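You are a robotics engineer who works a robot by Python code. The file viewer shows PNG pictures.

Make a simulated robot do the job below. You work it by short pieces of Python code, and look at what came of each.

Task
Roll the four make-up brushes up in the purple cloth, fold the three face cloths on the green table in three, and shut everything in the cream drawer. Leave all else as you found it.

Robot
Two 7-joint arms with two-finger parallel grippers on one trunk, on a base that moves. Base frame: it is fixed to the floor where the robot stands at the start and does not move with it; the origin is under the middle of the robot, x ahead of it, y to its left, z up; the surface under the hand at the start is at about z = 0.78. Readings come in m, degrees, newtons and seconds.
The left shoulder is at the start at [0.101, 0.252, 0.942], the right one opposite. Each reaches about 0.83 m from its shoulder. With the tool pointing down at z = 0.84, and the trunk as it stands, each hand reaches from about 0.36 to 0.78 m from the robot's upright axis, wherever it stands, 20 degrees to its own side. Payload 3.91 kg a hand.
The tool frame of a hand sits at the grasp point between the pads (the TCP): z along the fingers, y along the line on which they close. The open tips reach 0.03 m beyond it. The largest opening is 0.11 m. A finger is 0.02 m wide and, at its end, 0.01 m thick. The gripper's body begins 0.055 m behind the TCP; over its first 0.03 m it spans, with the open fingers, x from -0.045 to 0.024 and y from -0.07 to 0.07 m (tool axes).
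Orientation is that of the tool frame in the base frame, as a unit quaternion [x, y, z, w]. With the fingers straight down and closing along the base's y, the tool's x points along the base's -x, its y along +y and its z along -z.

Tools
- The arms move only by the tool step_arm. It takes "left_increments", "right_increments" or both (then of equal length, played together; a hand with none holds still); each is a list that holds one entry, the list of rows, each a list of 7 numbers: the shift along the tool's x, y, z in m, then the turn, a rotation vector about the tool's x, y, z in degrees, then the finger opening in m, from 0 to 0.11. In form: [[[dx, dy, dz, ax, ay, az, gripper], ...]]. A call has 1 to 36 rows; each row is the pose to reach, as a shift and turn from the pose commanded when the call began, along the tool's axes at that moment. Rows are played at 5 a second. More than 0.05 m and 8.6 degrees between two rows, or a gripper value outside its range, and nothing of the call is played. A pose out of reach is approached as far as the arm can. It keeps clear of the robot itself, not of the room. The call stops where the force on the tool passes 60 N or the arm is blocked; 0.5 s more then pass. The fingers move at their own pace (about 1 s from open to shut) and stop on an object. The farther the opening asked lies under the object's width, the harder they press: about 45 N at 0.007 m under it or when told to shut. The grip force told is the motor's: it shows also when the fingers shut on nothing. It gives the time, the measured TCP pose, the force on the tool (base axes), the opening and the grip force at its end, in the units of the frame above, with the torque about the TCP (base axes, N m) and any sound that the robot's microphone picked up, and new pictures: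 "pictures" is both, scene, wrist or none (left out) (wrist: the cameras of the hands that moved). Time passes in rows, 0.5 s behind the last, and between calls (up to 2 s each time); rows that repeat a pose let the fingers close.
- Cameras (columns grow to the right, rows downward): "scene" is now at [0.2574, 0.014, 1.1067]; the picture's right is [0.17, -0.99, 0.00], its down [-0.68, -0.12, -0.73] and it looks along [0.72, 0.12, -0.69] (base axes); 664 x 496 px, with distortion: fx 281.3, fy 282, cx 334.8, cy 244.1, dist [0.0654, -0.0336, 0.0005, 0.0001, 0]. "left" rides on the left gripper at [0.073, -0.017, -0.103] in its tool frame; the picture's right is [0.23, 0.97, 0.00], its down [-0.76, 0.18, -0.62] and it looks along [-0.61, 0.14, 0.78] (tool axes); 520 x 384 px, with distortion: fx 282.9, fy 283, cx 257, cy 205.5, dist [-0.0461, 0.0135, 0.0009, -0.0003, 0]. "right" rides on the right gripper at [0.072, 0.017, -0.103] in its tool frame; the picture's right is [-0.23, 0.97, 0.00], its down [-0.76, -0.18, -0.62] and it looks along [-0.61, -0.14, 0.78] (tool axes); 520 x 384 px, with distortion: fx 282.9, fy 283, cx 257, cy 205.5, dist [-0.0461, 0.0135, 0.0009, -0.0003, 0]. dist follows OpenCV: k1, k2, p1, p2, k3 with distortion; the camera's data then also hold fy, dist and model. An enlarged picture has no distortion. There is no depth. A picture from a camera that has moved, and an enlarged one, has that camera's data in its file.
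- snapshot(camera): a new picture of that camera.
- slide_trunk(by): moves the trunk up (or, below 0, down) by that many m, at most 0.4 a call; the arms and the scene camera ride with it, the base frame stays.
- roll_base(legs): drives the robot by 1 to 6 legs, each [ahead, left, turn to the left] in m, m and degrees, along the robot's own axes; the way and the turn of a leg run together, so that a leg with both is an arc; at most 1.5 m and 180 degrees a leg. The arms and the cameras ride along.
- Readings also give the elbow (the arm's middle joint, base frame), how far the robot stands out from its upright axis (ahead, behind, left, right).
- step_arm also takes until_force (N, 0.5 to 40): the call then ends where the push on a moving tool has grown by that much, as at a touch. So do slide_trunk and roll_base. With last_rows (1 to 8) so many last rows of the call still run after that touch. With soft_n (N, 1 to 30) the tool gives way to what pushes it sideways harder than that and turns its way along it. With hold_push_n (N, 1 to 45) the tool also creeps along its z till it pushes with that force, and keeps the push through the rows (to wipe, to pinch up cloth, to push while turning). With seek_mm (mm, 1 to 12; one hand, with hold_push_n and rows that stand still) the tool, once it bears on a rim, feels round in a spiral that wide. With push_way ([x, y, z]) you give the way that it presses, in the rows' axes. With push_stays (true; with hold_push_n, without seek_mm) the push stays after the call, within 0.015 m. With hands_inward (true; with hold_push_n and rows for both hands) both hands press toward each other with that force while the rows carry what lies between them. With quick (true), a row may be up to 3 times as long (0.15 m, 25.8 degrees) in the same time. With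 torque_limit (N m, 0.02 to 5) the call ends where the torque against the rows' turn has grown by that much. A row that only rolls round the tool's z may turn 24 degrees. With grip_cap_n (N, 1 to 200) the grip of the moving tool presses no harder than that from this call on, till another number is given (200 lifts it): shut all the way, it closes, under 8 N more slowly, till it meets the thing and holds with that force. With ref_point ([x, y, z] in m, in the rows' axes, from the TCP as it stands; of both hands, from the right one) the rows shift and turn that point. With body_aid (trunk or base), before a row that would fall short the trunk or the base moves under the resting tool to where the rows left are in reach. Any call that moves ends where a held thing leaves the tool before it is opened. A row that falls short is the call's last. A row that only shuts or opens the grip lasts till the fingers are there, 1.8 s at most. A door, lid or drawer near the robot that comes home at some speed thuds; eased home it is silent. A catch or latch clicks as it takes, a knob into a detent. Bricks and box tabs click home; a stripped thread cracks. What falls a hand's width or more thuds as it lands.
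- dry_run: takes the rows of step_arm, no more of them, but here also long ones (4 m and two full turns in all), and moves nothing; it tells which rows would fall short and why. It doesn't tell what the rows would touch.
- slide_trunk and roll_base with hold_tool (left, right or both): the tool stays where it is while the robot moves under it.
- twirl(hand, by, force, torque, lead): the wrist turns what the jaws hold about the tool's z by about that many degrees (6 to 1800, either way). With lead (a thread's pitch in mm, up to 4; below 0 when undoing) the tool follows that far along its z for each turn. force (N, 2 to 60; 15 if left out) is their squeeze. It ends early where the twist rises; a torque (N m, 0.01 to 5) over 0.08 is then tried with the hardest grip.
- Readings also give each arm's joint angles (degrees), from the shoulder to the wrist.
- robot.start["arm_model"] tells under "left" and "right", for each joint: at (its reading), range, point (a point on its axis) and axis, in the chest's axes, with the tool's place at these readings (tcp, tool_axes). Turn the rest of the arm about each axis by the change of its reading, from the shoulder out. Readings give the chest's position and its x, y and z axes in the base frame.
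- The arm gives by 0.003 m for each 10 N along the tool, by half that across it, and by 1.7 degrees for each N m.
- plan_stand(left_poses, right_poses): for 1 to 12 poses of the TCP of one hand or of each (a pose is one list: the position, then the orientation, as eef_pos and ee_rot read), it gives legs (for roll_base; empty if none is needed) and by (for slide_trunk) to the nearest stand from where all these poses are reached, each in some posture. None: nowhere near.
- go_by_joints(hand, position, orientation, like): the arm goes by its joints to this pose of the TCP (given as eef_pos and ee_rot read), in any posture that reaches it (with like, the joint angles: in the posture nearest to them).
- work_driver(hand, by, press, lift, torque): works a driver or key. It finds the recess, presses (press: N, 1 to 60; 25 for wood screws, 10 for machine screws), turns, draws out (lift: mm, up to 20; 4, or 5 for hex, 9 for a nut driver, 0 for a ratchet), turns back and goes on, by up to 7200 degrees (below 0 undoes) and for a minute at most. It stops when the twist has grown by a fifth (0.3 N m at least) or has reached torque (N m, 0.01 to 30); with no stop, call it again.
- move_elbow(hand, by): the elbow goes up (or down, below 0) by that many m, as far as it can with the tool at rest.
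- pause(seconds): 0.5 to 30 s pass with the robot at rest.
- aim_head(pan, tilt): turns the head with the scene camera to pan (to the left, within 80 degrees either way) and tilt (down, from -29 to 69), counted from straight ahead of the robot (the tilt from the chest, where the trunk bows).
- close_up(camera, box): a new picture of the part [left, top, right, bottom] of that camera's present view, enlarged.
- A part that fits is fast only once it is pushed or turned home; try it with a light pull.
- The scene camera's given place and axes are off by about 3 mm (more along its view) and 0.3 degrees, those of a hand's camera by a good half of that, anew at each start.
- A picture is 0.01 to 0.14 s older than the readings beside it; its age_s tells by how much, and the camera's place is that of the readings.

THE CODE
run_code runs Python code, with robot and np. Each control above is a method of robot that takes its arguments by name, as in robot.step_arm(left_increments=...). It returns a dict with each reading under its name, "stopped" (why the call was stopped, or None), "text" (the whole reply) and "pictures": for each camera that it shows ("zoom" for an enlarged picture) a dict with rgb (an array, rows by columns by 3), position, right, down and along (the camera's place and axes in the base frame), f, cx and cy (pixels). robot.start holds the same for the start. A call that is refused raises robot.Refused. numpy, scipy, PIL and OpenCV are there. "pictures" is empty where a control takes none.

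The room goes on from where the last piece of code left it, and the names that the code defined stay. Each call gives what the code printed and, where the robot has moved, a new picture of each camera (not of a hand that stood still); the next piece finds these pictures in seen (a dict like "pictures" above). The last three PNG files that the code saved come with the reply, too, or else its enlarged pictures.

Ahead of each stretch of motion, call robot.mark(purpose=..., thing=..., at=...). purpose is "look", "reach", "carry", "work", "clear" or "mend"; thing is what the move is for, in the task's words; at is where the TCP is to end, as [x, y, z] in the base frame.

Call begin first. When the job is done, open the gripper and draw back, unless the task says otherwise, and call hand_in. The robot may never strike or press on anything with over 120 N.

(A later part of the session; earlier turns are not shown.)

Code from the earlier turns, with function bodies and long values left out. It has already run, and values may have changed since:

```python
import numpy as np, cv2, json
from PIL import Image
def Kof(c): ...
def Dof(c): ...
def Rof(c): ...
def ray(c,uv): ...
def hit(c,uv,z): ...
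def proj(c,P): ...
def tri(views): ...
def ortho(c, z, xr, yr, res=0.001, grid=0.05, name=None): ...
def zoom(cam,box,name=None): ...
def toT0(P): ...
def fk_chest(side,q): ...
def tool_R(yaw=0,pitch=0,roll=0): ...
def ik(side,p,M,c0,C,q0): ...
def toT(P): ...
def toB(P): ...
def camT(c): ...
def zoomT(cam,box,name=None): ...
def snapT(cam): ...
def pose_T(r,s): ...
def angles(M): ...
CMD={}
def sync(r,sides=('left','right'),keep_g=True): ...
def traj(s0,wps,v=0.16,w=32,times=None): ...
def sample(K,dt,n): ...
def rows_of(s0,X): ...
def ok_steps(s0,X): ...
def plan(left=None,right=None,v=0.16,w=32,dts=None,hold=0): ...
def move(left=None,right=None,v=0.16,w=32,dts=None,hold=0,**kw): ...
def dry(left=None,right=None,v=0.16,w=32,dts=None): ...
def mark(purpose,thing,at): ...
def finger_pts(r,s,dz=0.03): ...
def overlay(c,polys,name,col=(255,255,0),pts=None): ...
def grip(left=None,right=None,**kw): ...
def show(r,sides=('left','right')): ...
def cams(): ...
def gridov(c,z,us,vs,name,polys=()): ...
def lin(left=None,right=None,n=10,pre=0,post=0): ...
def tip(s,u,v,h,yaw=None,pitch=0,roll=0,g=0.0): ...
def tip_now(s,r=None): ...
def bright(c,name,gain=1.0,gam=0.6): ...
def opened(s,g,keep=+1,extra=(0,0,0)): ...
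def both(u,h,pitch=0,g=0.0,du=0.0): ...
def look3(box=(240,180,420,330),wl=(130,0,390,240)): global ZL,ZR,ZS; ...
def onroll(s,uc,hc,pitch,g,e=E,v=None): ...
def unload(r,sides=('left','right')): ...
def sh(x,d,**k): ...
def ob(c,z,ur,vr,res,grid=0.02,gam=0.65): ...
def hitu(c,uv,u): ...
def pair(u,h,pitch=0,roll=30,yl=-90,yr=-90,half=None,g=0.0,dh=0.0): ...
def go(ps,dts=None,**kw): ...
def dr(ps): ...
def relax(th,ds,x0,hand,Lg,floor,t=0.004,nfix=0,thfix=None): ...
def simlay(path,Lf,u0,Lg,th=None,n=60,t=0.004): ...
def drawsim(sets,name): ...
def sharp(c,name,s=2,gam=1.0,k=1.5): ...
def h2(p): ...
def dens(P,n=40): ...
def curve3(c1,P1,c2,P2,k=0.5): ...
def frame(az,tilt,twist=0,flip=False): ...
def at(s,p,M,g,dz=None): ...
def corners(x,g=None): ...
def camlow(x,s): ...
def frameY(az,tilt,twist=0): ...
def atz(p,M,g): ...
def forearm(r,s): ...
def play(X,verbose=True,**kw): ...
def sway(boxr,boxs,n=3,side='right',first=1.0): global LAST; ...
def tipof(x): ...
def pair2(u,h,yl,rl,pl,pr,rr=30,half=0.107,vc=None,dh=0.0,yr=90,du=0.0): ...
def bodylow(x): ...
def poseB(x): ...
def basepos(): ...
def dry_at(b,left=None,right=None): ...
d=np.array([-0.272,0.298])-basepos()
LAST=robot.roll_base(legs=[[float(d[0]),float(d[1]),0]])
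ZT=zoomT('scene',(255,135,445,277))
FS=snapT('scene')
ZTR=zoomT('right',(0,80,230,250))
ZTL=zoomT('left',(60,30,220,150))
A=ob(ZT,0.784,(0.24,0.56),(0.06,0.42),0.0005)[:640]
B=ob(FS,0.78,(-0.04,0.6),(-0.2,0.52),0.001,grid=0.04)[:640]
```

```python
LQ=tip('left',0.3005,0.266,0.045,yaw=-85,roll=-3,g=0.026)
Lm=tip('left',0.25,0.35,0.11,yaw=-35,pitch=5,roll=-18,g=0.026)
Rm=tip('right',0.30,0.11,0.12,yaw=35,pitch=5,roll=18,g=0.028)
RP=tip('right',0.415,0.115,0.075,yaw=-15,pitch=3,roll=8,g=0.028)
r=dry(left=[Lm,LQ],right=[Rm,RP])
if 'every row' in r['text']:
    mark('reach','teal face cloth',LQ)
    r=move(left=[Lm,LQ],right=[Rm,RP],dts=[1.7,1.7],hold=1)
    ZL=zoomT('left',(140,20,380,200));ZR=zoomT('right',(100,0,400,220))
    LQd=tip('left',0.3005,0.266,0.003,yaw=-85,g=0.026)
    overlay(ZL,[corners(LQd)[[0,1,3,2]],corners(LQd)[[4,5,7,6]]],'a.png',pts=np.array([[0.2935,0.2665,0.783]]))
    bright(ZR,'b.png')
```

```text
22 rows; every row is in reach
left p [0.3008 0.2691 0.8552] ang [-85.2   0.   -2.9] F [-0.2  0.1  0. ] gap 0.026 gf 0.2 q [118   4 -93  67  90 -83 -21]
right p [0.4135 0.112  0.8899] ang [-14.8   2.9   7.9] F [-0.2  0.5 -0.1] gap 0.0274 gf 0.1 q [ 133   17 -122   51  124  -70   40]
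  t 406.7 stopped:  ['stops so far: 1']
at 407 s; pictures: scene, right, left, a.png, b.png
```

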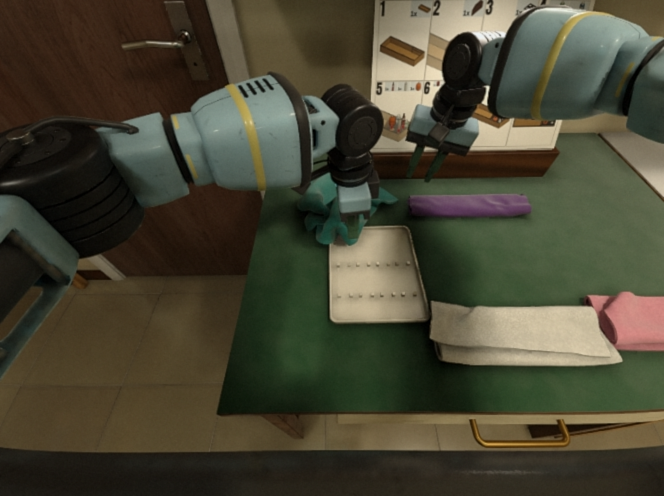

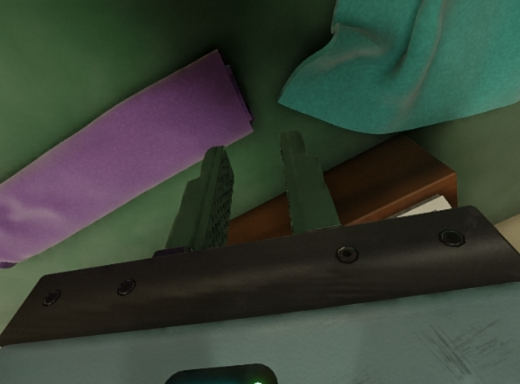

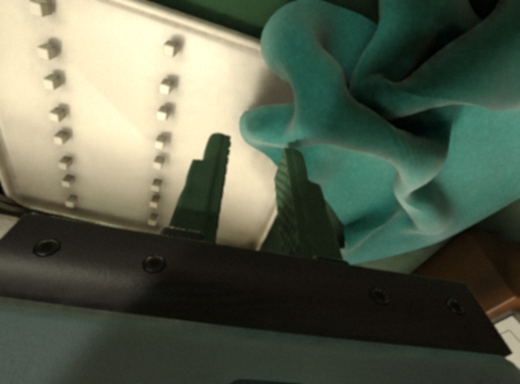

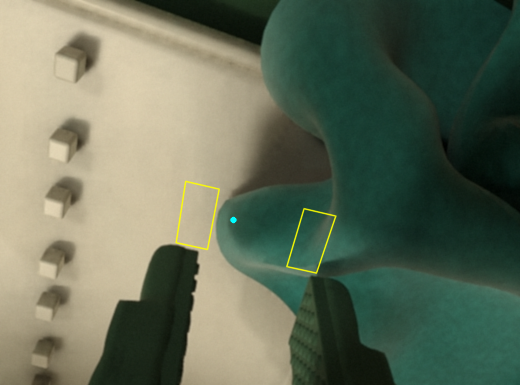

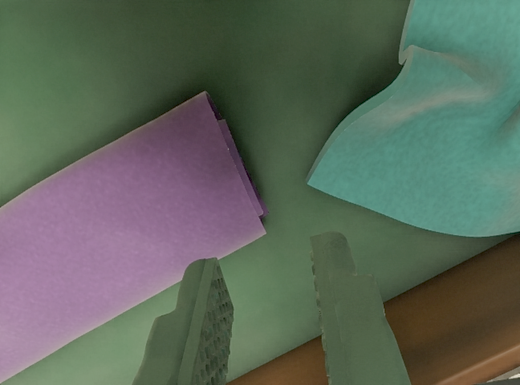

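```python
print('P',hit(ZR,[(308,183),(335,128),(400,213),(460,234)],0.7875).round(4),'roll',hit(ZR,[(263,215),(266,233),(220,120),(208,92)],0.80).round(4))
print('Q front',hit(ZL,(217,222),0.786))
LQ1=tip('left',0.2985,0.267,0.02,yaw=-85,g=0.029);LQ2=tip('left',0.2985,0.267,-0.002,yaw=-85,g=0.029)
mark('reach','teal face cloth',LQ2)
r=move(left=[LQ1],dts=[0.6])
r=play(lin(left=LQ2,n=6),until_force=3.0)
print(tip_now('left'))
ZL=zoomT('left',(140,20,380,200));bright(ZL,'a.png')
```

```text
P [[0.4209 0.1418 0.7875]
 [0.4067 0.161  0.7875]
 [0.4556 0.1734 0.7875]
 [0.4818 0.1964 0.7875]] roll [[0.4182 0.1189 0.8   ]
 [0.4257 0.1162 0.8   ]
 [0.3786 0.1225 0.8   ]
 [0.3688 0.1236 0.8   ]]
Q front [0.2889 0.2656 0.786 ]
left p [0.2989 0.2678 0.8307] ang [-85.2  -0.1  -0.1] F [0.1 0.2 0.1] gap 0.029 gf 0.1 q [118   2 -97  65  90 -82 -21]
  t 407.7 stopped:  ['stops so far: 1']
left p [0.2983 0.2681 0.8196] ang [-85.2  -0.   -0. ] F [-0.2  0.5  1.9] gap 0.029 gf 0.1 q [117   2 -97  65  89 -82 -21]
  t 409.3 stopped: stopped in row 5 (left hand): the force on the tool changed by as much as was asked; the commanded pose now li ['stops so far: 1']
[0.2983 0.2681 0.0086]
at 409 s; pictures: scene, left, a.png
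```

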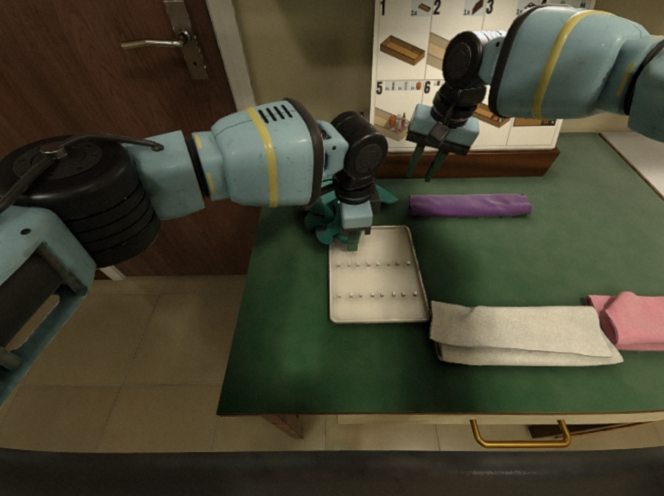

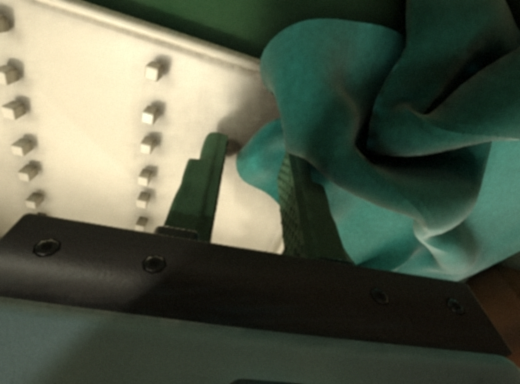

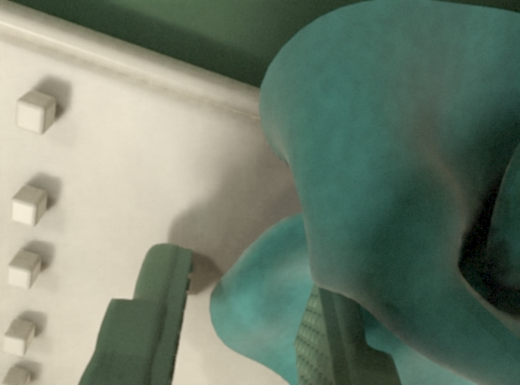

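```python
r=play(lin(left=sh(CMD['left'],(0,0,0),g=0.0),n=7,pre=3,post=2),hold_push_n=6);unload(r,('left',))
ZL=zoomT('left',(140,20,380,200));bright(ZL,'a.png')
```

```text
left p [0.2989 0.2678 0.8182] ang [-85.1  -0.   -0.2] F [-0.6  0.5  6.3] gap 0.0046 gf 28.7 q [116   2 -97  64  89 -82 -21]
  t 412.9 stopped:  ['stops so far: 1']
at 413 s; pictures: scene, left, a.png
```

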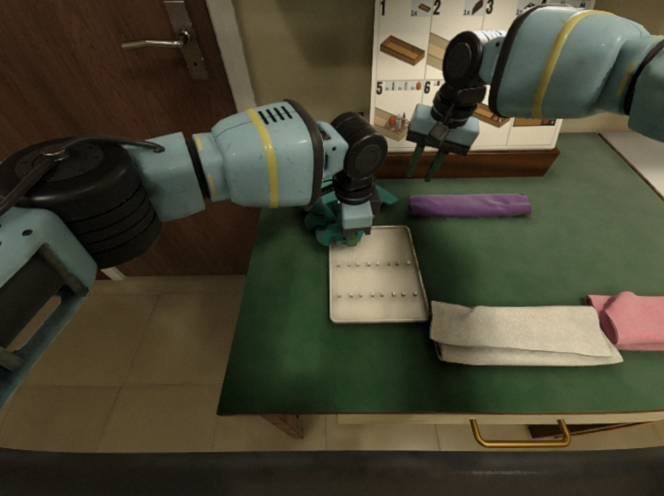

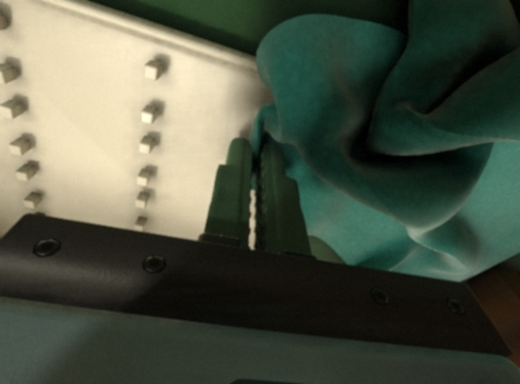

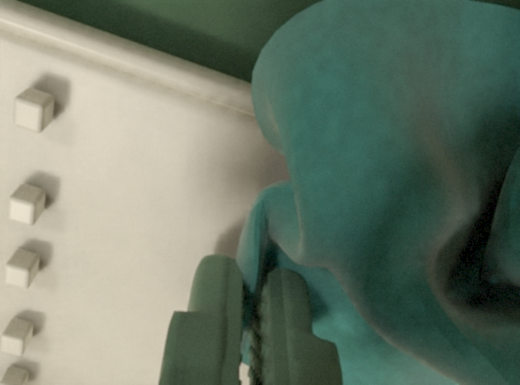

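```python
L1=tip('left',0.300,0.268,0.025,yaw=-85,roll=-8);L2=tip('left',0.30,0.272,0.04,yaw=-87,roll=-28)
R1=tip('right',0.418,0.125,0.07,yaw=-13,pitch=2,roll=6,g=0.028);R2=tip('right',0.4227,0.152,0.028,yaw=-10,g=0.028)
r=dry(left=[L1,L2],right=[R1,R2])
if 'every row' in r['text']:
    mark('reach','teal face cloth',R2)
    r=move(left=[L1,L2],right=[R1,R2],dts=[0.6,1.1],hold=1)
    ZR=zoomT('right',(140,20,380,200))
    RPd=tip('right',0.4227,0.152,0.003,yaw=-10,g=0.028)
    overlay(ZR,[corners(RPd)[[0,1,3,2]],corners(RPd)[[4,5,7,6]]],'a.png')
```

```text
7 rows; every row is in reach
left p [0.2997 0.2864 0.8475] ang [-86.7   0.1 -28.2] F [0.2 0.2 0.1] gap 0.0046 gf 28.3 q [110  19 -85  81  94 -65 -28]
right p [0.4222 0.1538 0.8439] ang [-9.6  0.   0.1] F [-0.   0.3  0.1] gap 0.0274 gf 0.1 q [ 125    3 -122   33  120  -77   34]
  t 415.1 stopped:  ['stops so far: 1']
at 415 s; pictures: scene, right, left, a.png
```

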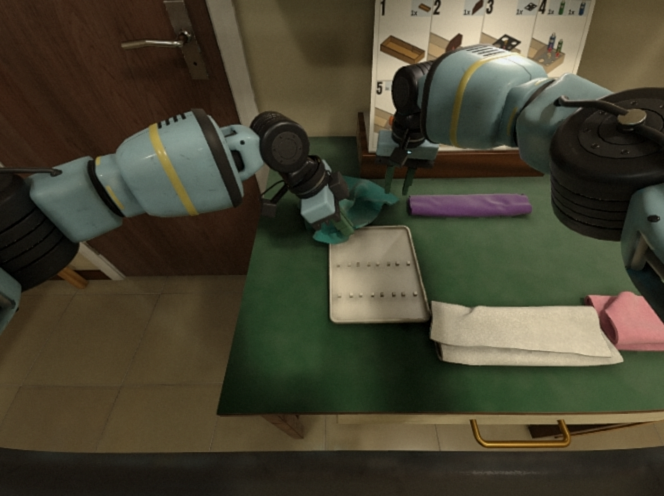

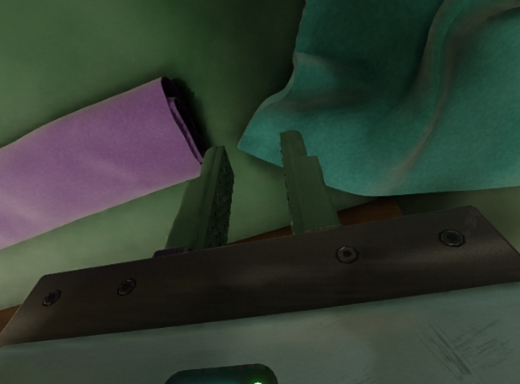

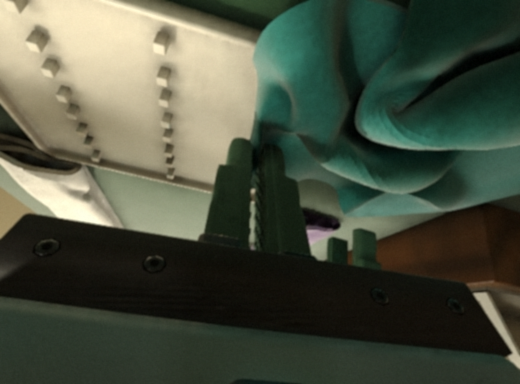

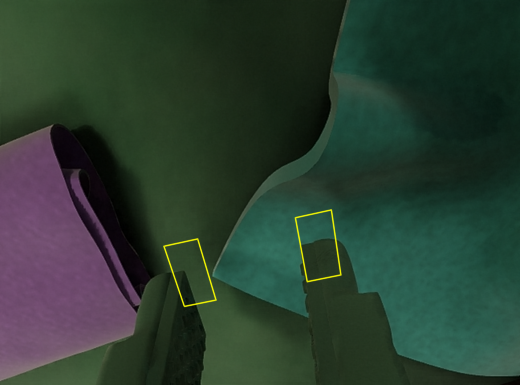

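```python
print(hit(ZR,[(213,275)],0.7875))
R3=tip('right',0.4235,0.1485,0.012,yaw=-10,g=0.028);R4=tip('right',0.4235,0.1485,-0.006,yaw=-10,g=0.028)
mark('reach','teal face cloth',R4)
r=move(right=[R3],dts=[0.5])
r=play(lin(right=R4,n=6),until_force=3.0);print(tip_now('right'))
if r['stopped'] and tip_now('right')[2]<0.008:
    r=play(lin(right=sh(CMD['right'],(0,0,0),g=0.0),n=7,pre=3,post=2),hold_push_n=6);unload(r,('right',))
ZR=zoomT('right',(140,20,380,200));bright(ZR,'a.png')
```

```text
[[0.4229 0.139  0.7875]]
right p [0.4235 0.1495 0.827 ] ang [-9.6 -0.1  0.1] F [-0.1  0.4  0.1] gap 0.0274 gf 0.2 q [ 123    3 -122   30  119  -76   32]
  t 416.3 stopped:  ['stops so far: 1']
right p [0.4237 0.149  0.8185] ang [-9.6  0.   0.2] F [-0.1  0.4  1.4] gap 0.0274 gf 0.2 q [ 121    2 -122   29  119  -76   32]
  t 417.8 stopped: stopped in row 5 (right hand): the force on the tool changed by as much as was asked; the commanded pose now l ['stops so far: 1']
[0.4238 0.1491 0.003 ]
right p [0.4237 0.1513 0.8179] ang [-9.5 -0.2  0.3] F [-0.3  2.7  5.9] gap 0.0022 gf 28.4 q [ 121    2 -121   28  118  -76   31]
  t 421.3 stopped:  ['stops so far: 1']
at 421 s; pictures: scene, right, a.png
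```

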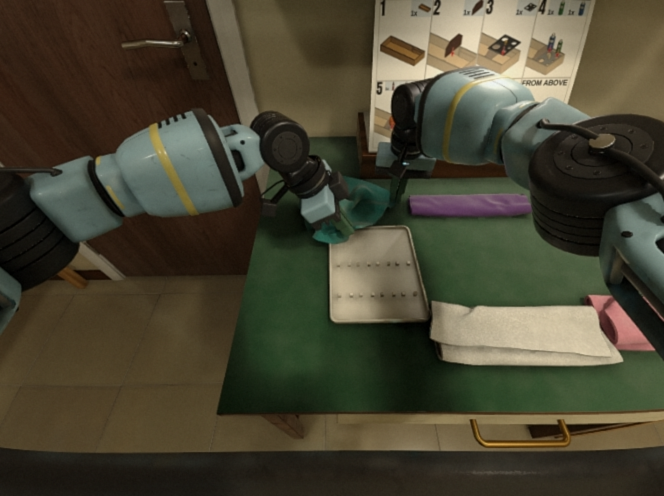

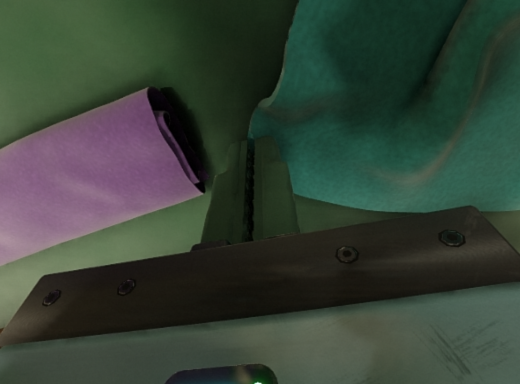

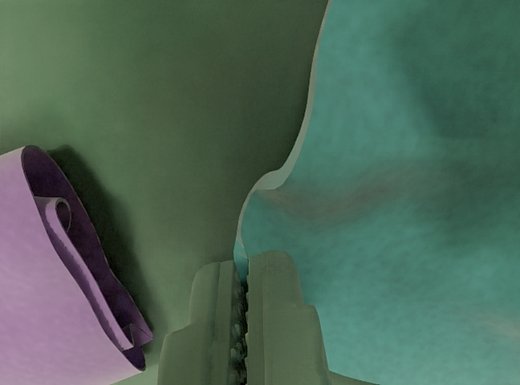

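```python
Rs=[tip('right',0.412,0.151,0.05,yaw=-18,pitch=6,roll=4),tip('right',0.37,0.15,0.18,yaw=-50,pitch=18,roll=20),tip('right',0.30,0.165,0.295,yaw=-72,pitch=20,roll=30)]
Ls=[tip('left',0.305,0.283,0.08,yaw=-88,pitch=4,roll=-28),tip('left',0.32,0.335,0.19,yaw=-95,pitch=14,roll=-30),tip('left',0.30,0.372,0.29,yaw=-100,pitch=20,roll=-30)]
r=dry(left=Ls,right=Rs)
if 'every row' in r['text']:
    mark('carry','teal face cloth',Rs[-1])
    r=move(left=Ls,right=Rs,dts=[0.9,1.3,1.3],hold=1)
    ZS=zoomT('scene',(200,20,480,260));bright(ZS,'a.png')
```

```text
15 rows; every row is in reach
left p [0.3113 0.349  0.9953] ang [-95.   13.9 -30.1] F [ 0.2  0.4 -0.5] gap 0.0044 gf 27.2 q [123  32 -80  95  92 -68 -27]
right p [0.3603 0.1398 0.9911] ang [-49.6  17.8  19.8] F [0.2 0.3 0.2] gap 0.0 gf 35.0 q [ 149   33 -119   86  115  -53   96]
  t 423.9 stopped: stopped in row 12 (right hand): the held thing left the tool; the commanded pose is now the measured one ['stops so far: 1']
Traceback (most recent call last):
  File "code157", line 7, in <module>
    r=move(left=Ls,right=Rs,dts=[0.9,1.3,1.3],hold=1)
  File "code10", line 84, in move
    return play(plan(left,right,v,w,dts,hold),**kw)
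  File "code129", line 11, in play
    if r['stopped'] and 'until_force' not in kw and 'hold_push_n' not in kw: raise RuntimeError('stopped: '+r['stopped'])
                                                                             ^^^^^^^^^^^^^^^^^^^^^^^^^^^^^^^^^^^^^^^^^^^^
RuntimeError: stopped: stopped in row 12 (right hand): the held thing left the tool; the commanded pose is now the measured one
at 424 s; pictures: scene, right, left
```

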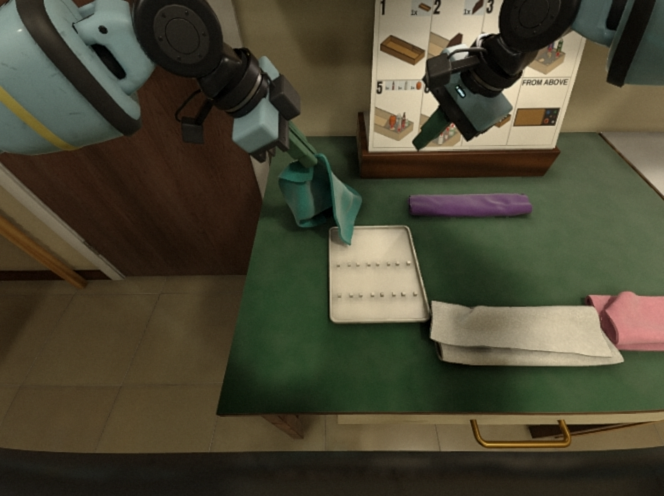

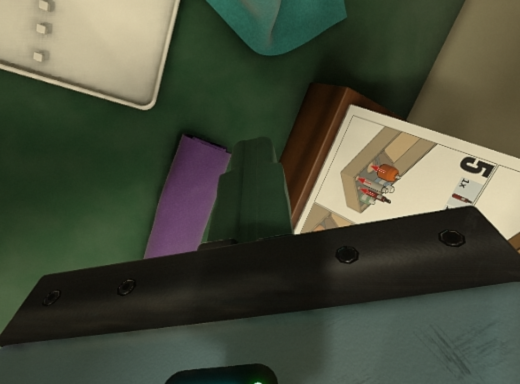

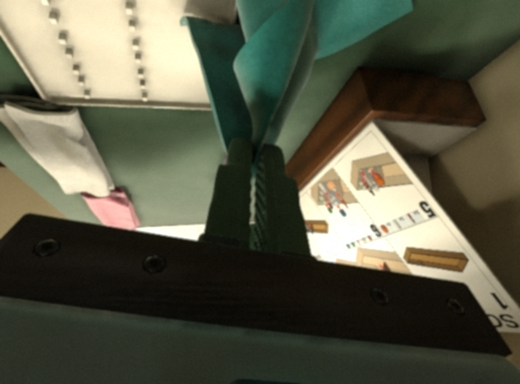

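```python
ZS=zoomT('scene',(255,135,405,260));sharp(ZS,'a.png',k=1.0)
ZL=zoomT('left',(160,0,430,200));sharp(ZL,'b.png',k=1.0)
ZR=zoomT('right',(130,0,380,130));sharp(ZR,'c.png',k=1.0,s=1.5)
```

```text
at 425 s; pictures: a.png, b.png, c.png
```

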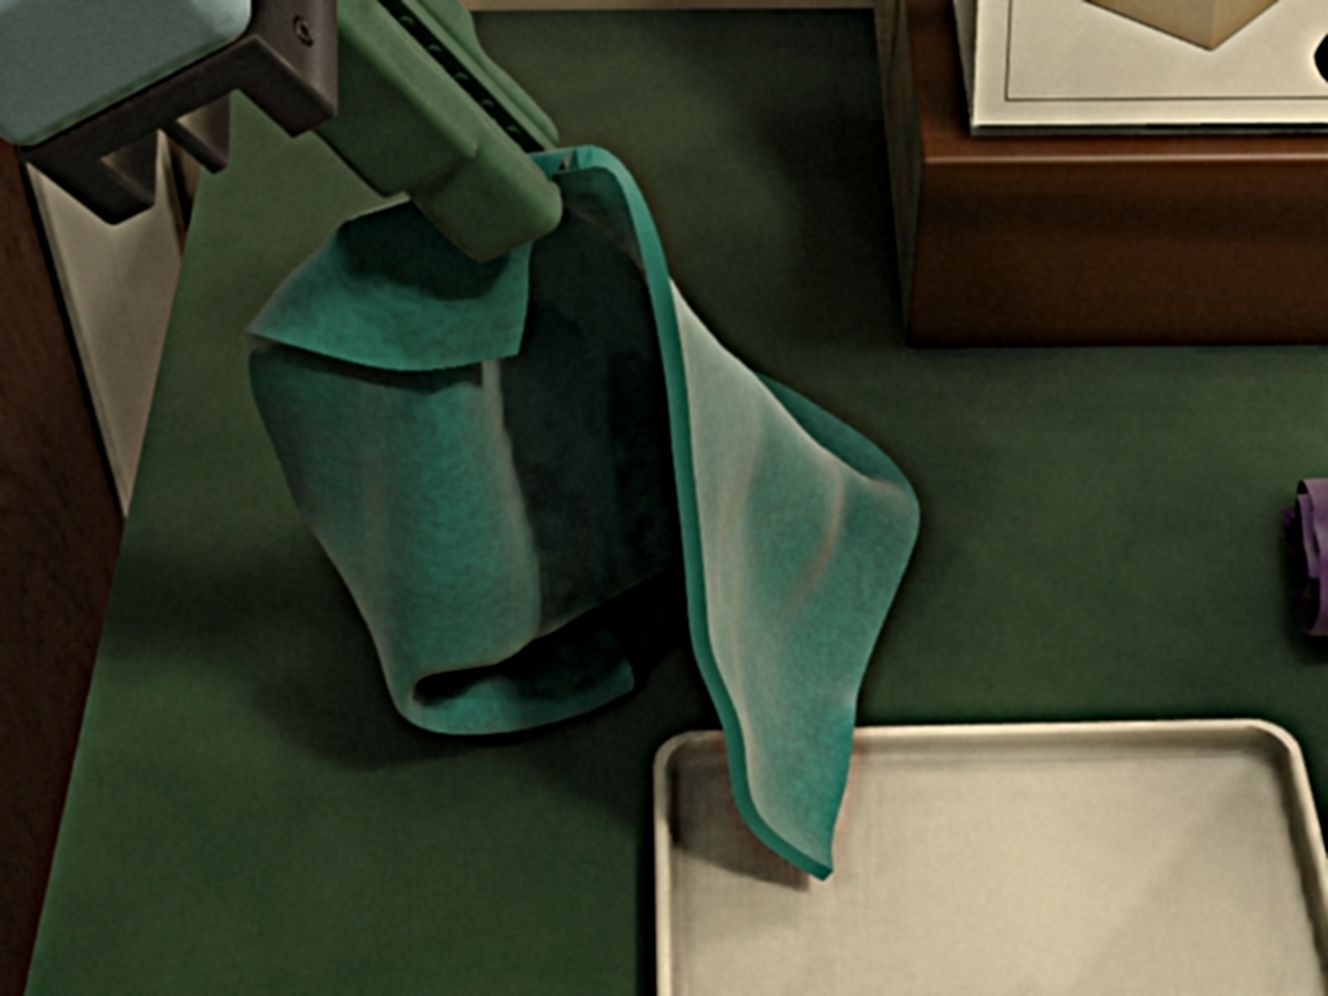

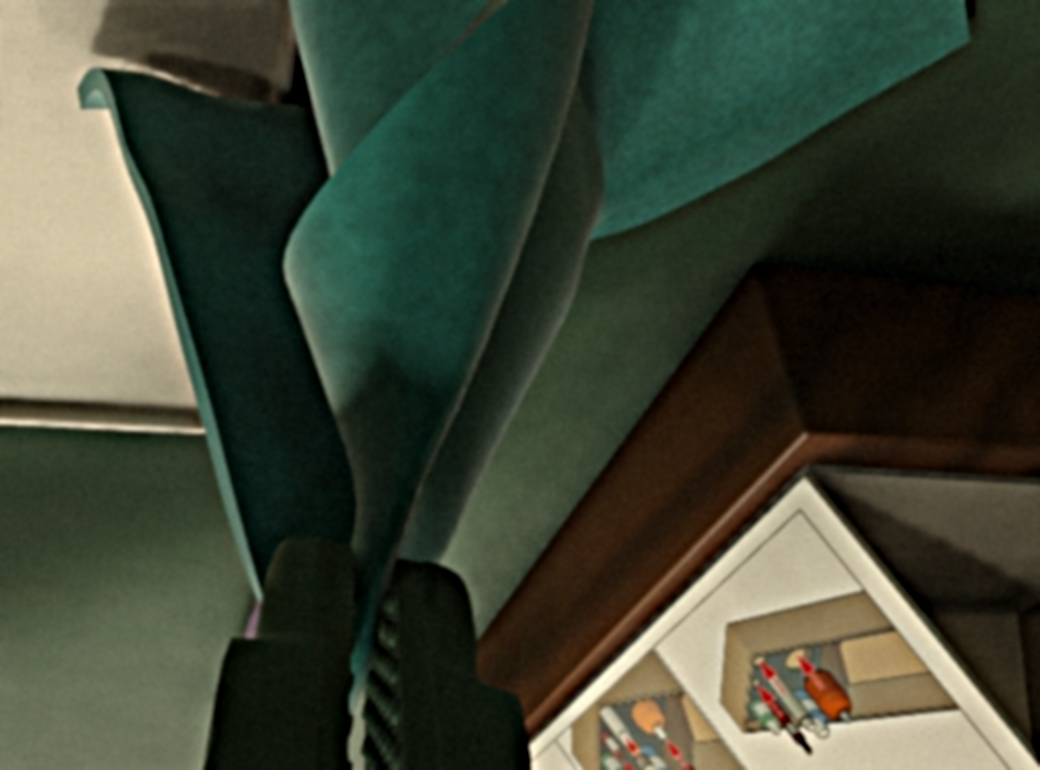

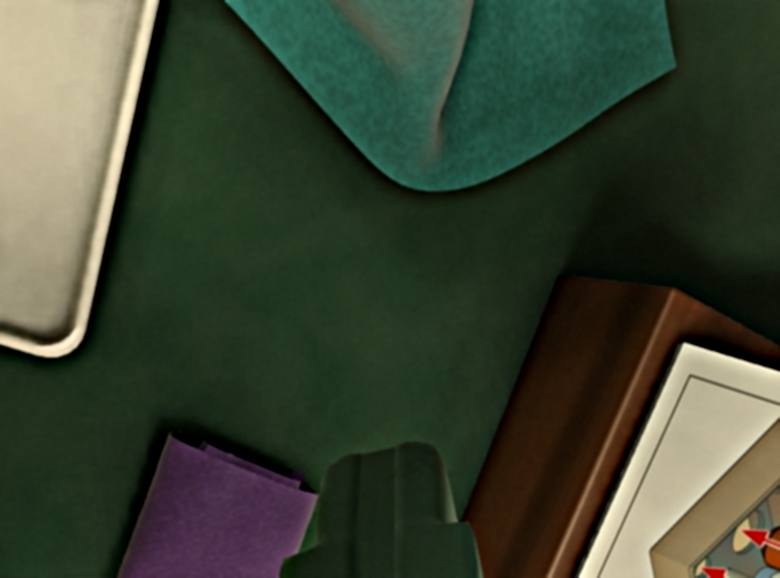

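```python
sync(LAST);CMD['right'][6]=0.0
MX=frame(48,78,0);print(angles(MX))
RS=at('right',(0.19,0.21,0.165),MX,0.032)
Rm=(CMD['right']+RS)/2;Rm[:3]=(0.25,0.13,1.0);Rm[6]=0.03
L1=tip('left',0.305,0.365,0.27,yaw=-85,pitch=20,roll=-30);L2=tip('left',0.295,0.37,0.355,yaw=-75,pitch=25,roll=-30)
r=dry(left=[L1,L2],right=[Rm,RS])
if 'every row' in r['text']:
    mark('mend','teal face cloth',RS)
    r=move(left=[L1,L2],right=[Rm,RS],dts=[1.6,1.8],hold=1);print(forearm(r,'right'))
    ZS=zoomT('scene',(220,0,440,260));sharp(ZS,'a.png',k=1.0,s=1.5)
    ZR=zoomT('right',(100,0,420,240));sharp(ZR,'b.png',k=1.0)
```

```text
[79.3967 40.8824 74.0382]
20 rows; every row is in reach
left p [0.2825 0.3835 1.1601] ang [-75.   24.9 -29.9] F [ 0.2  0.1 -0.7] gap 0.0044 gf 28.2 q [139  36 -73  98  96 -78   0]
right p [0.1699 0.1882 0.9562] ang [79.6 40.9 74.1] F [0.3 0.5 0.1] gap 0.033 gf 0.1 q [106  66 -95 144  -6 -31  82]
  t 429.1 stopped:  ['stops so far: 1']
(array([-0.043, -0.243,  1.038]), array([0.046, 0.05 , 0.995]), np.float64(0.215))
at 431 s; pictures: scene, right, left, a.png, b.png
```

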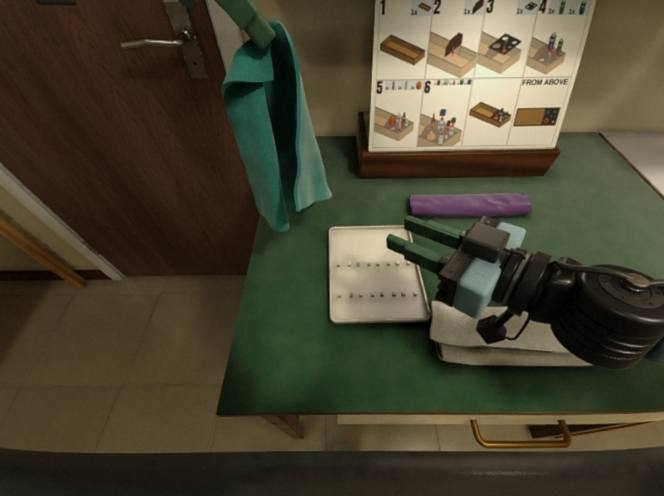

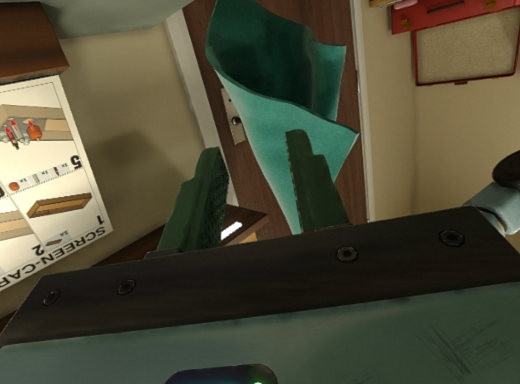

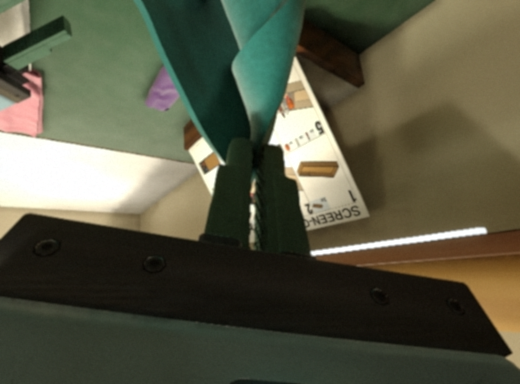

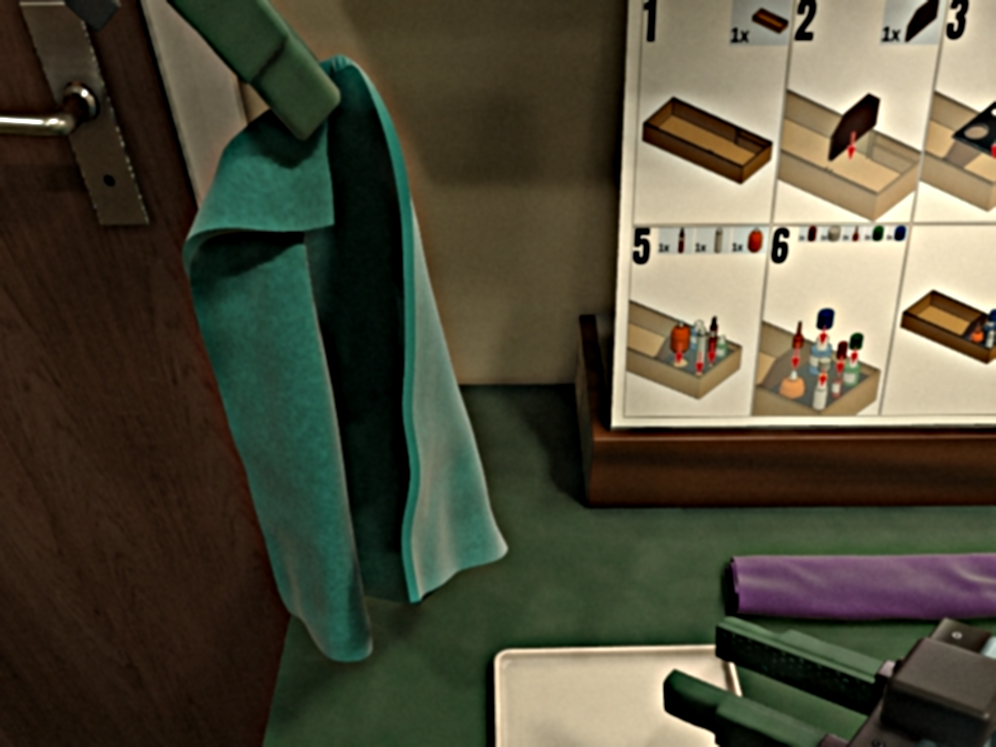

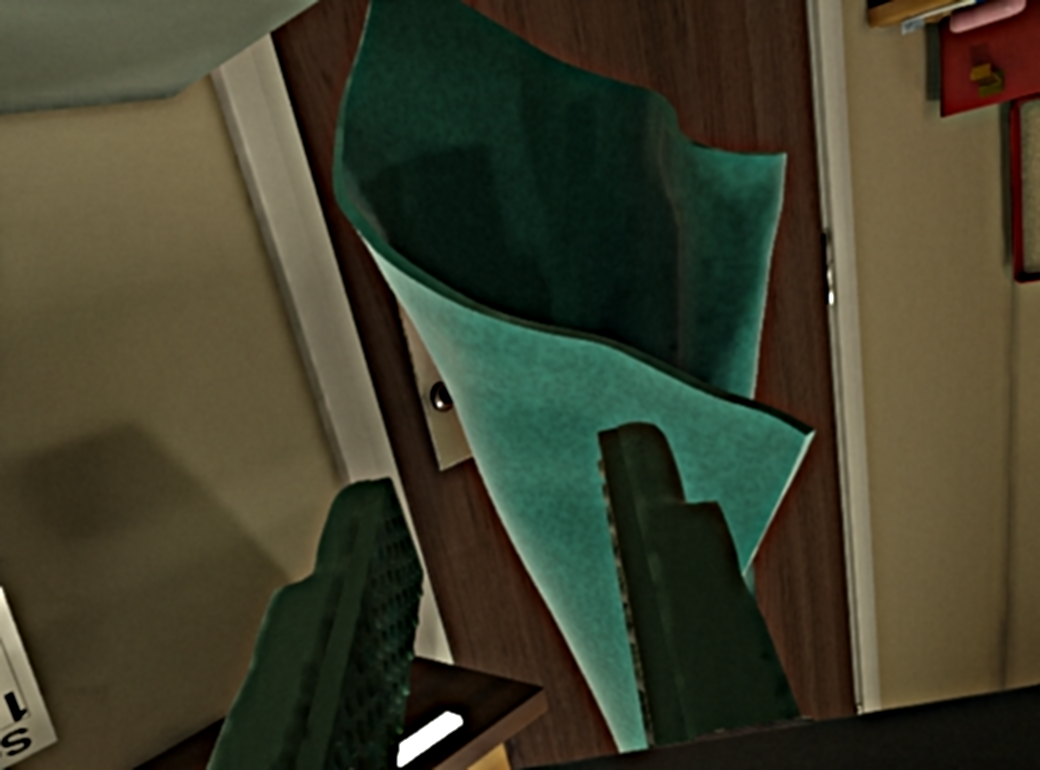

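```python
def s15(p): return (p[0]/1.5,p[1]/1.5)
print('P',tri([(ZS,s15((415,601))),(ZR,h2((812,432)))]))
def curve3b(c1,P1,k1,c2,P2,k2):
    Q=dens(P2,200)*k2;out=[]
    for p in P1:
        best=min(((tri([(c1,tuple(np.array(p)*k1)),(c2,tuple(q))])) for q in Q),key=lambda x:x[1][0])
        out.append(np.r_[best[0],best[1][0]])
    return np.array(out)
print('bottom',curve3b(ZS,[(435,588),(460,570),(485,562),(506,550)],1/1.5,ZR,[(812,432),(740,400),(620,345),(500,318),(400,265),(340,190)],0.5))
print('edge',curve3b(ZS,[(408,560),(412,510),(412,460)],1/1.5,ZR,[(812,432),(745,572),(680,700)],0.5))
ims=sway((300,70,420,170),(260,170,340,230),n=2,first=0.5)
```

```text
P (array([0.206 , 0.3405, 0.9756]), array([0.0004, 0.0004]))
bottom [[0.2301 0.3334 0.9605 0.0001]
 [0.263  0.3231 0.9414 0.0001]
 [0.2793 0.3102 0.932  0.    ]
 [0.3148 0.2986 0.9087 0.0001]]
edge [[0.216  0.3425 0.9918 0.    ]
 [0.2263 0.3396 1.0111 0.0001]
 [0.2368 0.3385 1.0292 0.    ]]
at 435 s; pictures: scene, a.png
```

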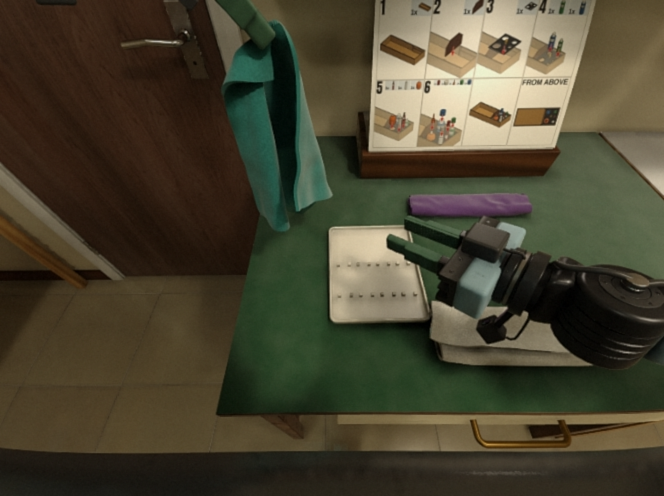

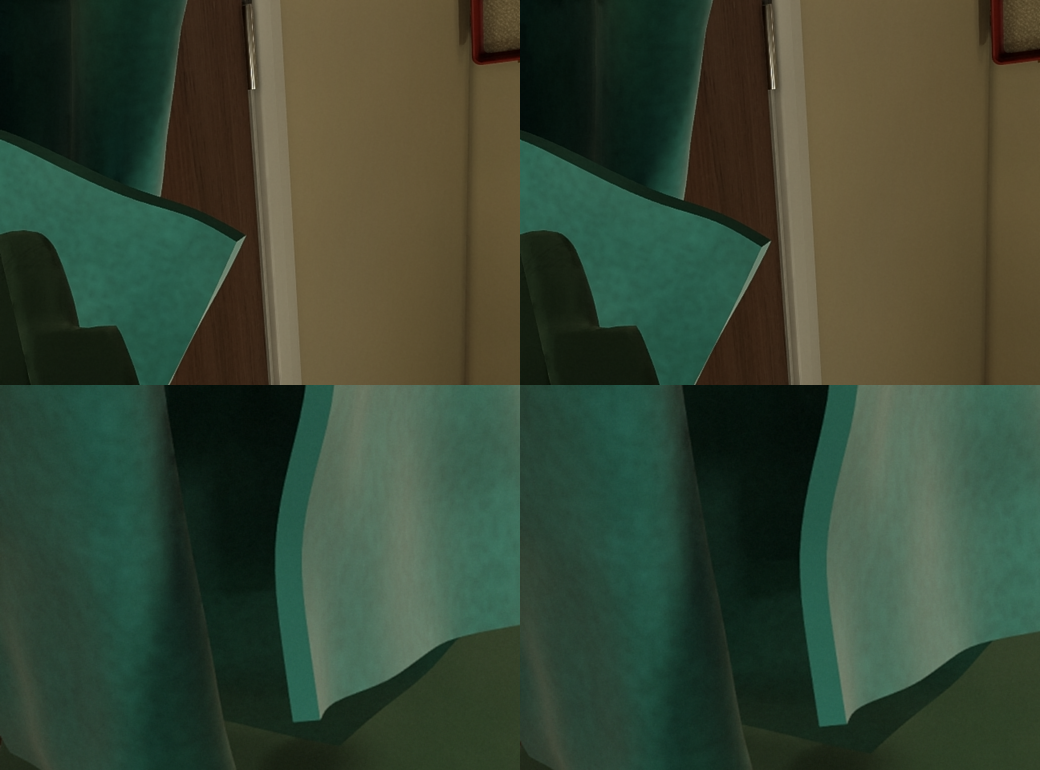

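```python
Pc=np.array([0.206,0.3405,0.976])
for az,tl in ((5,86),(12,86),(20,86)):
    MX=frame(az,tl,0);f=MX[:,2]
    PG=atz(Pc-f*0.04,MX,0.034);G=atz(Pc+f*0.022,MX,0.034)
    print(az,angles(MX))
    dry_at((-0.36,0.303),left=[CMD['left']],right=[PG])
```

```text
5 [51.4339 83.6001 51.2592]
8 rows; right hand would fall short: row 2 (row 2: joint 4 at its end (1 is at the shoulder); short by 0.008 m and 3.0 degrees; another posture of the arm reaches the last pose; with body_aid the robot looks for a place from which the rows are in reach)
12 [71.8313 77.3602 71.4107]
7 rows; every row is in reach
20 [79.1506 69.62   78.445 ]
6 rows; every row is in reach
at 435 s; pictures: scene
```

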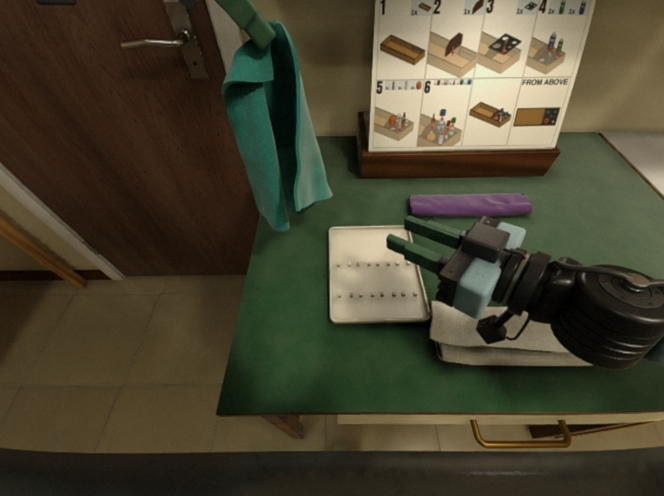

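```python
MX=frame(14,85,0);f=MX[:,2]
PG=atz(Pc-f*0.04,MX,0.034)
mark('reach','teal face cloth',PG)
LAST=robot.roll_base(legs=[[-0.092,0,0]],hold_tool='left');show(LAST);sync(LAST);print(basepos())
r=dry(right=[PG])
if 'every row' in r['text']:
    r=move(right=[PG],dts=[1.8]);print(forearm(r,'right'))
    ims=sway((170,30,350,163),(250,130,370,220),n=2,first=0.5)
```

```text
left p [0.2839 0.385  1.1595] ang [-74.8  25.3 -29.8] F [-0.1  0.  -0.4] gap 0.0044 gf 27.7 q [137  27 -74  76  94 -77 -15]
right p [0.0804 0.19   0.9565] ang [79.6 40.7 74.2] F [ 0.4  0.4 -0.2] gap 0.033 gf 0.0 q [106  66 -95 143  -5 -30  82]
  t 437.8 stopped:  ['stops so far: 1']
[-0.3573  0.3013]
7 rows; every row is in reach
right p [0.1381 0.3239 0.9817] ang [69.4 75.2 68.9] F [ 0.1  0.7 -0.2] gap 0.033 gf 0.1 q [102  17 -90 126 -13 -94  84]
  t 441.1 stopped:  ['stops so far: 1']
(array([ 0.021, -0.022,  0.975]), array([-0.046,  0.279,  0.999]), np.float64(0.195))
at 442 s; pictures: scene, right, a.png
```

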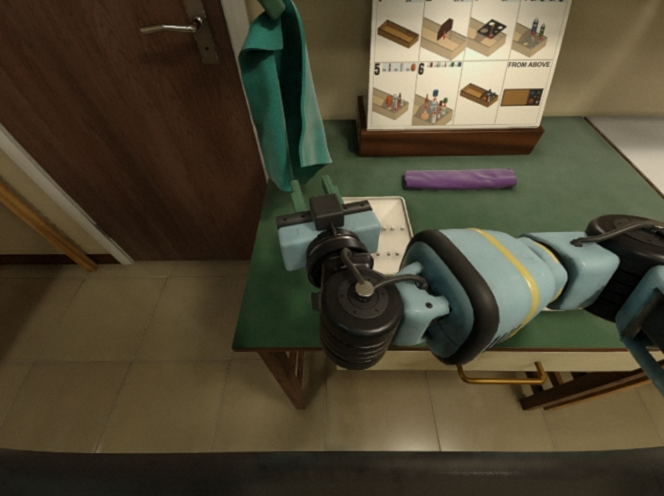

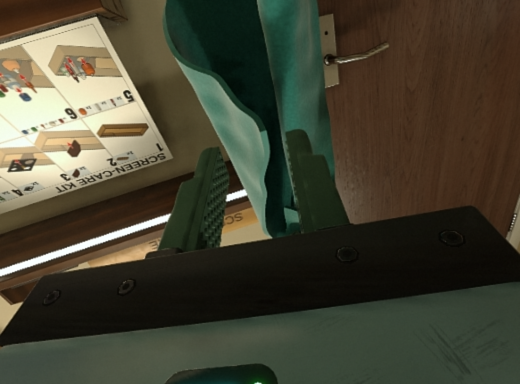

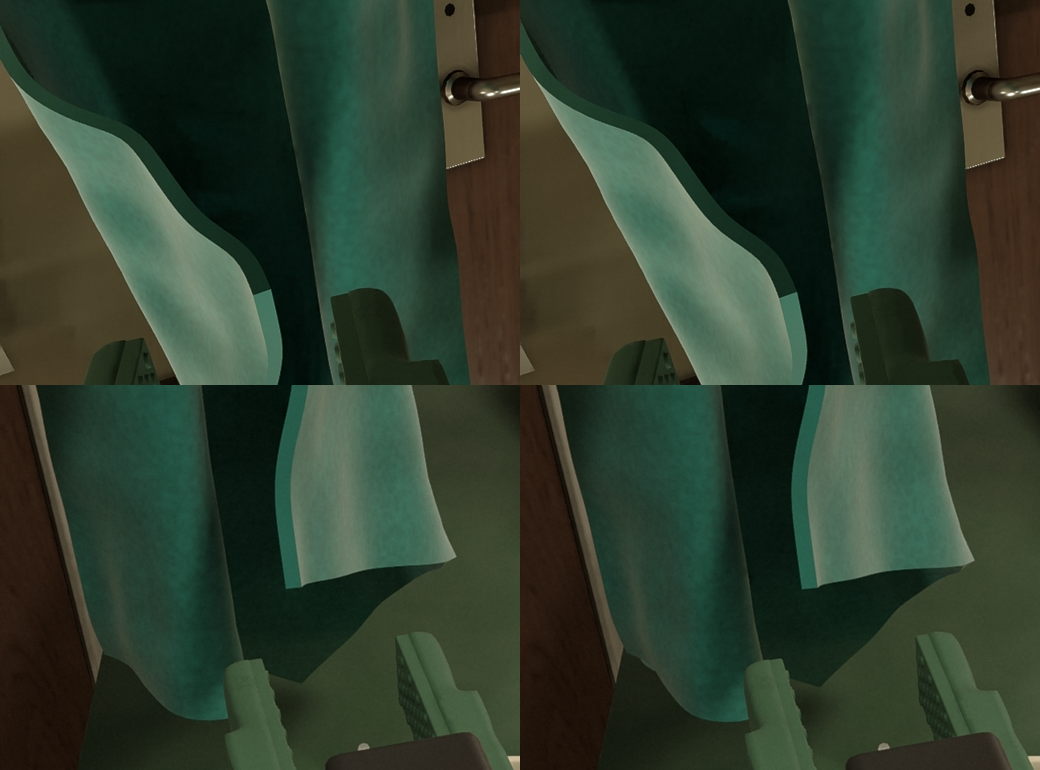

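```python
A_=tri([(ims[0][0],(262,292)),(ims[0][1],(294,587-385))]);B_=tri([(ims[1][0],(788-520,294)),(ims[1][1],(810-520,588-385))])
print(A_,B_);Pc=(A_[0]+B_[0])/2
p,Mr=pose_T(LAST,'right');q=(Pc-p)@Mr;print(q)
def toolmove(s,d,g):
    x=CMD[s].copy();x[:3]=p+Mr@np.array(d);x[6]=g;return x
G0=toolmove('right',(q[0]+0.002,q[1]-0.004,q[2]-0.04),0.034)
G1=toolmove('right',(q[0]+0.002,q[1]-0.004,q[2]-0.03+0.023),0.034)
G2=G1.copy();G2[6]=0
if abs(q[0])<0.015 and abs(q[1])<0.015 and 0.05<q[2]<0.09:
    mark('reach','teal face cloth',G2)
    r=move(right=[G0,G1],dts=[0.6,0.7],hold=1)
    r=play(lin(right=G2,n=4,post=2))
    ZR=zoomT('right',(140,10,380,200));ZS=zoomT('scene',(250,130,370,220));bright(ZR,'a.png');bright(ZS,'b.png')
```

```text
(array([0.2079, 0.344 , 0.9774]), array([0.0019, 0.0019])) (array([0.2068, 0.3449, 0.9779]), array([0.0019, 0.0019]))
[-0.0026  0.0037  0.0723]
right p [0.2015 0.3383 0.9755] ang [69.6 75.3 69. ] F [ 0.2  0.4 -0.3] gap 0.033 gf 0.1 q [103  16 -88 114 -12 -83  85]
  t 444.2 stopped:  ['stops so far: 1']
right p [0.2016 0.3385 0.9753] ang [69.9 75.1 69.4] F [ 0.1  0.5 -0.2] gap 0.0029 gf 27.7 q [103  16 -88 114 -12 -83  85]
  t 451.4 stopped:  ['stops so far: 1']
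at 451 s; pictures: scene, right, a.png, b.png
```

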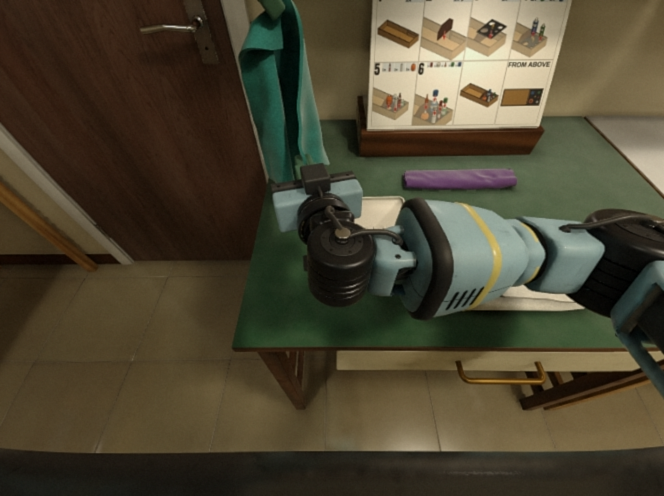

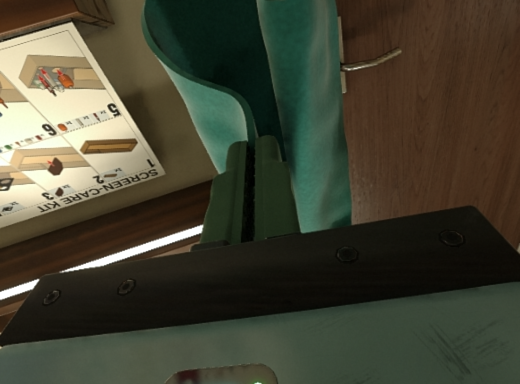

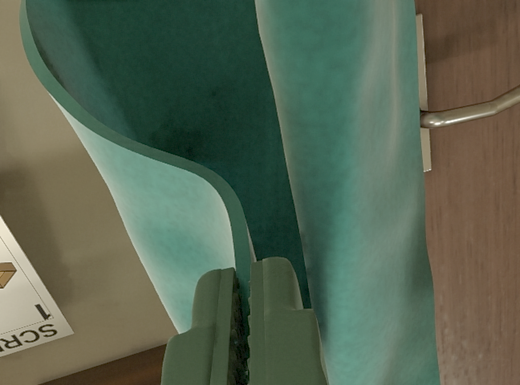

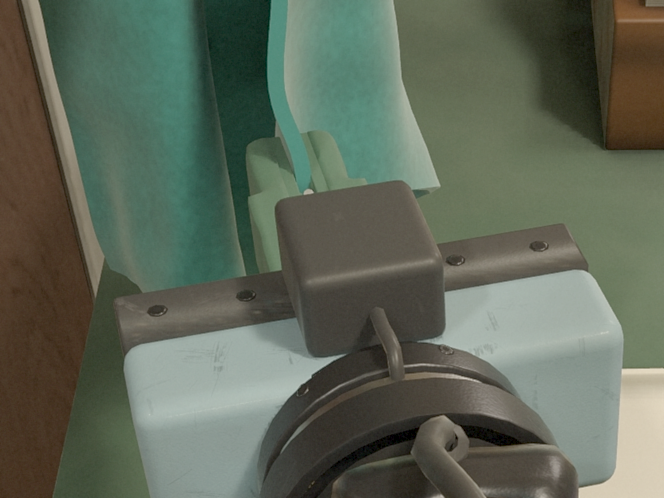

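```python
tl=tip_now('left');tr=tip_now('right');print(tl,tr,np.linalg.norm(tl-tr))
VC=0.296
def pair3(u,h,pitch=0,half=0.098,rl=28,rr=28,yl=-90,yr=90,dh=0.0,du=0.0):
    return tip('left',u+du,VC+half,h+dh,yaw=yl,pitch=pitch,roll=-rl),tip('right',u,VC-half,h,yaw=yr,pitch=pitch,roll=rr)
Mm=frame(45,58,0)
R1=at('right',(0.215,0.262,0.235),Mm,0.0);print(R1)
L1=tip('left',0.24,0.39,0.335,yaw=-82,pitch=20,roll=-29)
L2,R2=pair3(0.15,0.285,10)
X=plan([L1,L2],[R1,R2],dts=[1.4,1.6])
print([round(float(np.linalg.norm(tipof(a)-tipof(b))),3) for a,b in zip(X['left'],X['right'])])
r=dry(left=[L1,L2],right=[R1,R2])
P=[pair3(0.025,0.262,0),pair3(0.04,0.235,-4),pair3(0.12,0.175,-8),pair3(0.117,0.15,-5),pair3(0.067,0.125,3),pair3(0.014,0.088,5),pair3(0.018,0.066,0),pair3(0.05,0.055,-12),pair3(0.08,0.028,-26,rl=25,rr=25,yl=-79,yr=79)]
r2=dry(left=[L2]+[p[0] for p in P],right=[R2]+[p[1] for p in P])
```

```text
[0.2969 0.3716 0.3548] [0.2306 0.3457 0.1871] 0.18219420293585398
[ 0.197   0.244   1.0364 62.08   36.8456 48.533   0.    ]
[0.175, 0.169, 0.163, 0.159, 0.158, 0.16, 0.162, 0.163, 0.166, 0.17, 0.176, 0.183, 0.189, 0.194, 0.196]
16 rows; every row is in reach
35 rows; every row is in reach
at 451 s; pictures: scene
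```

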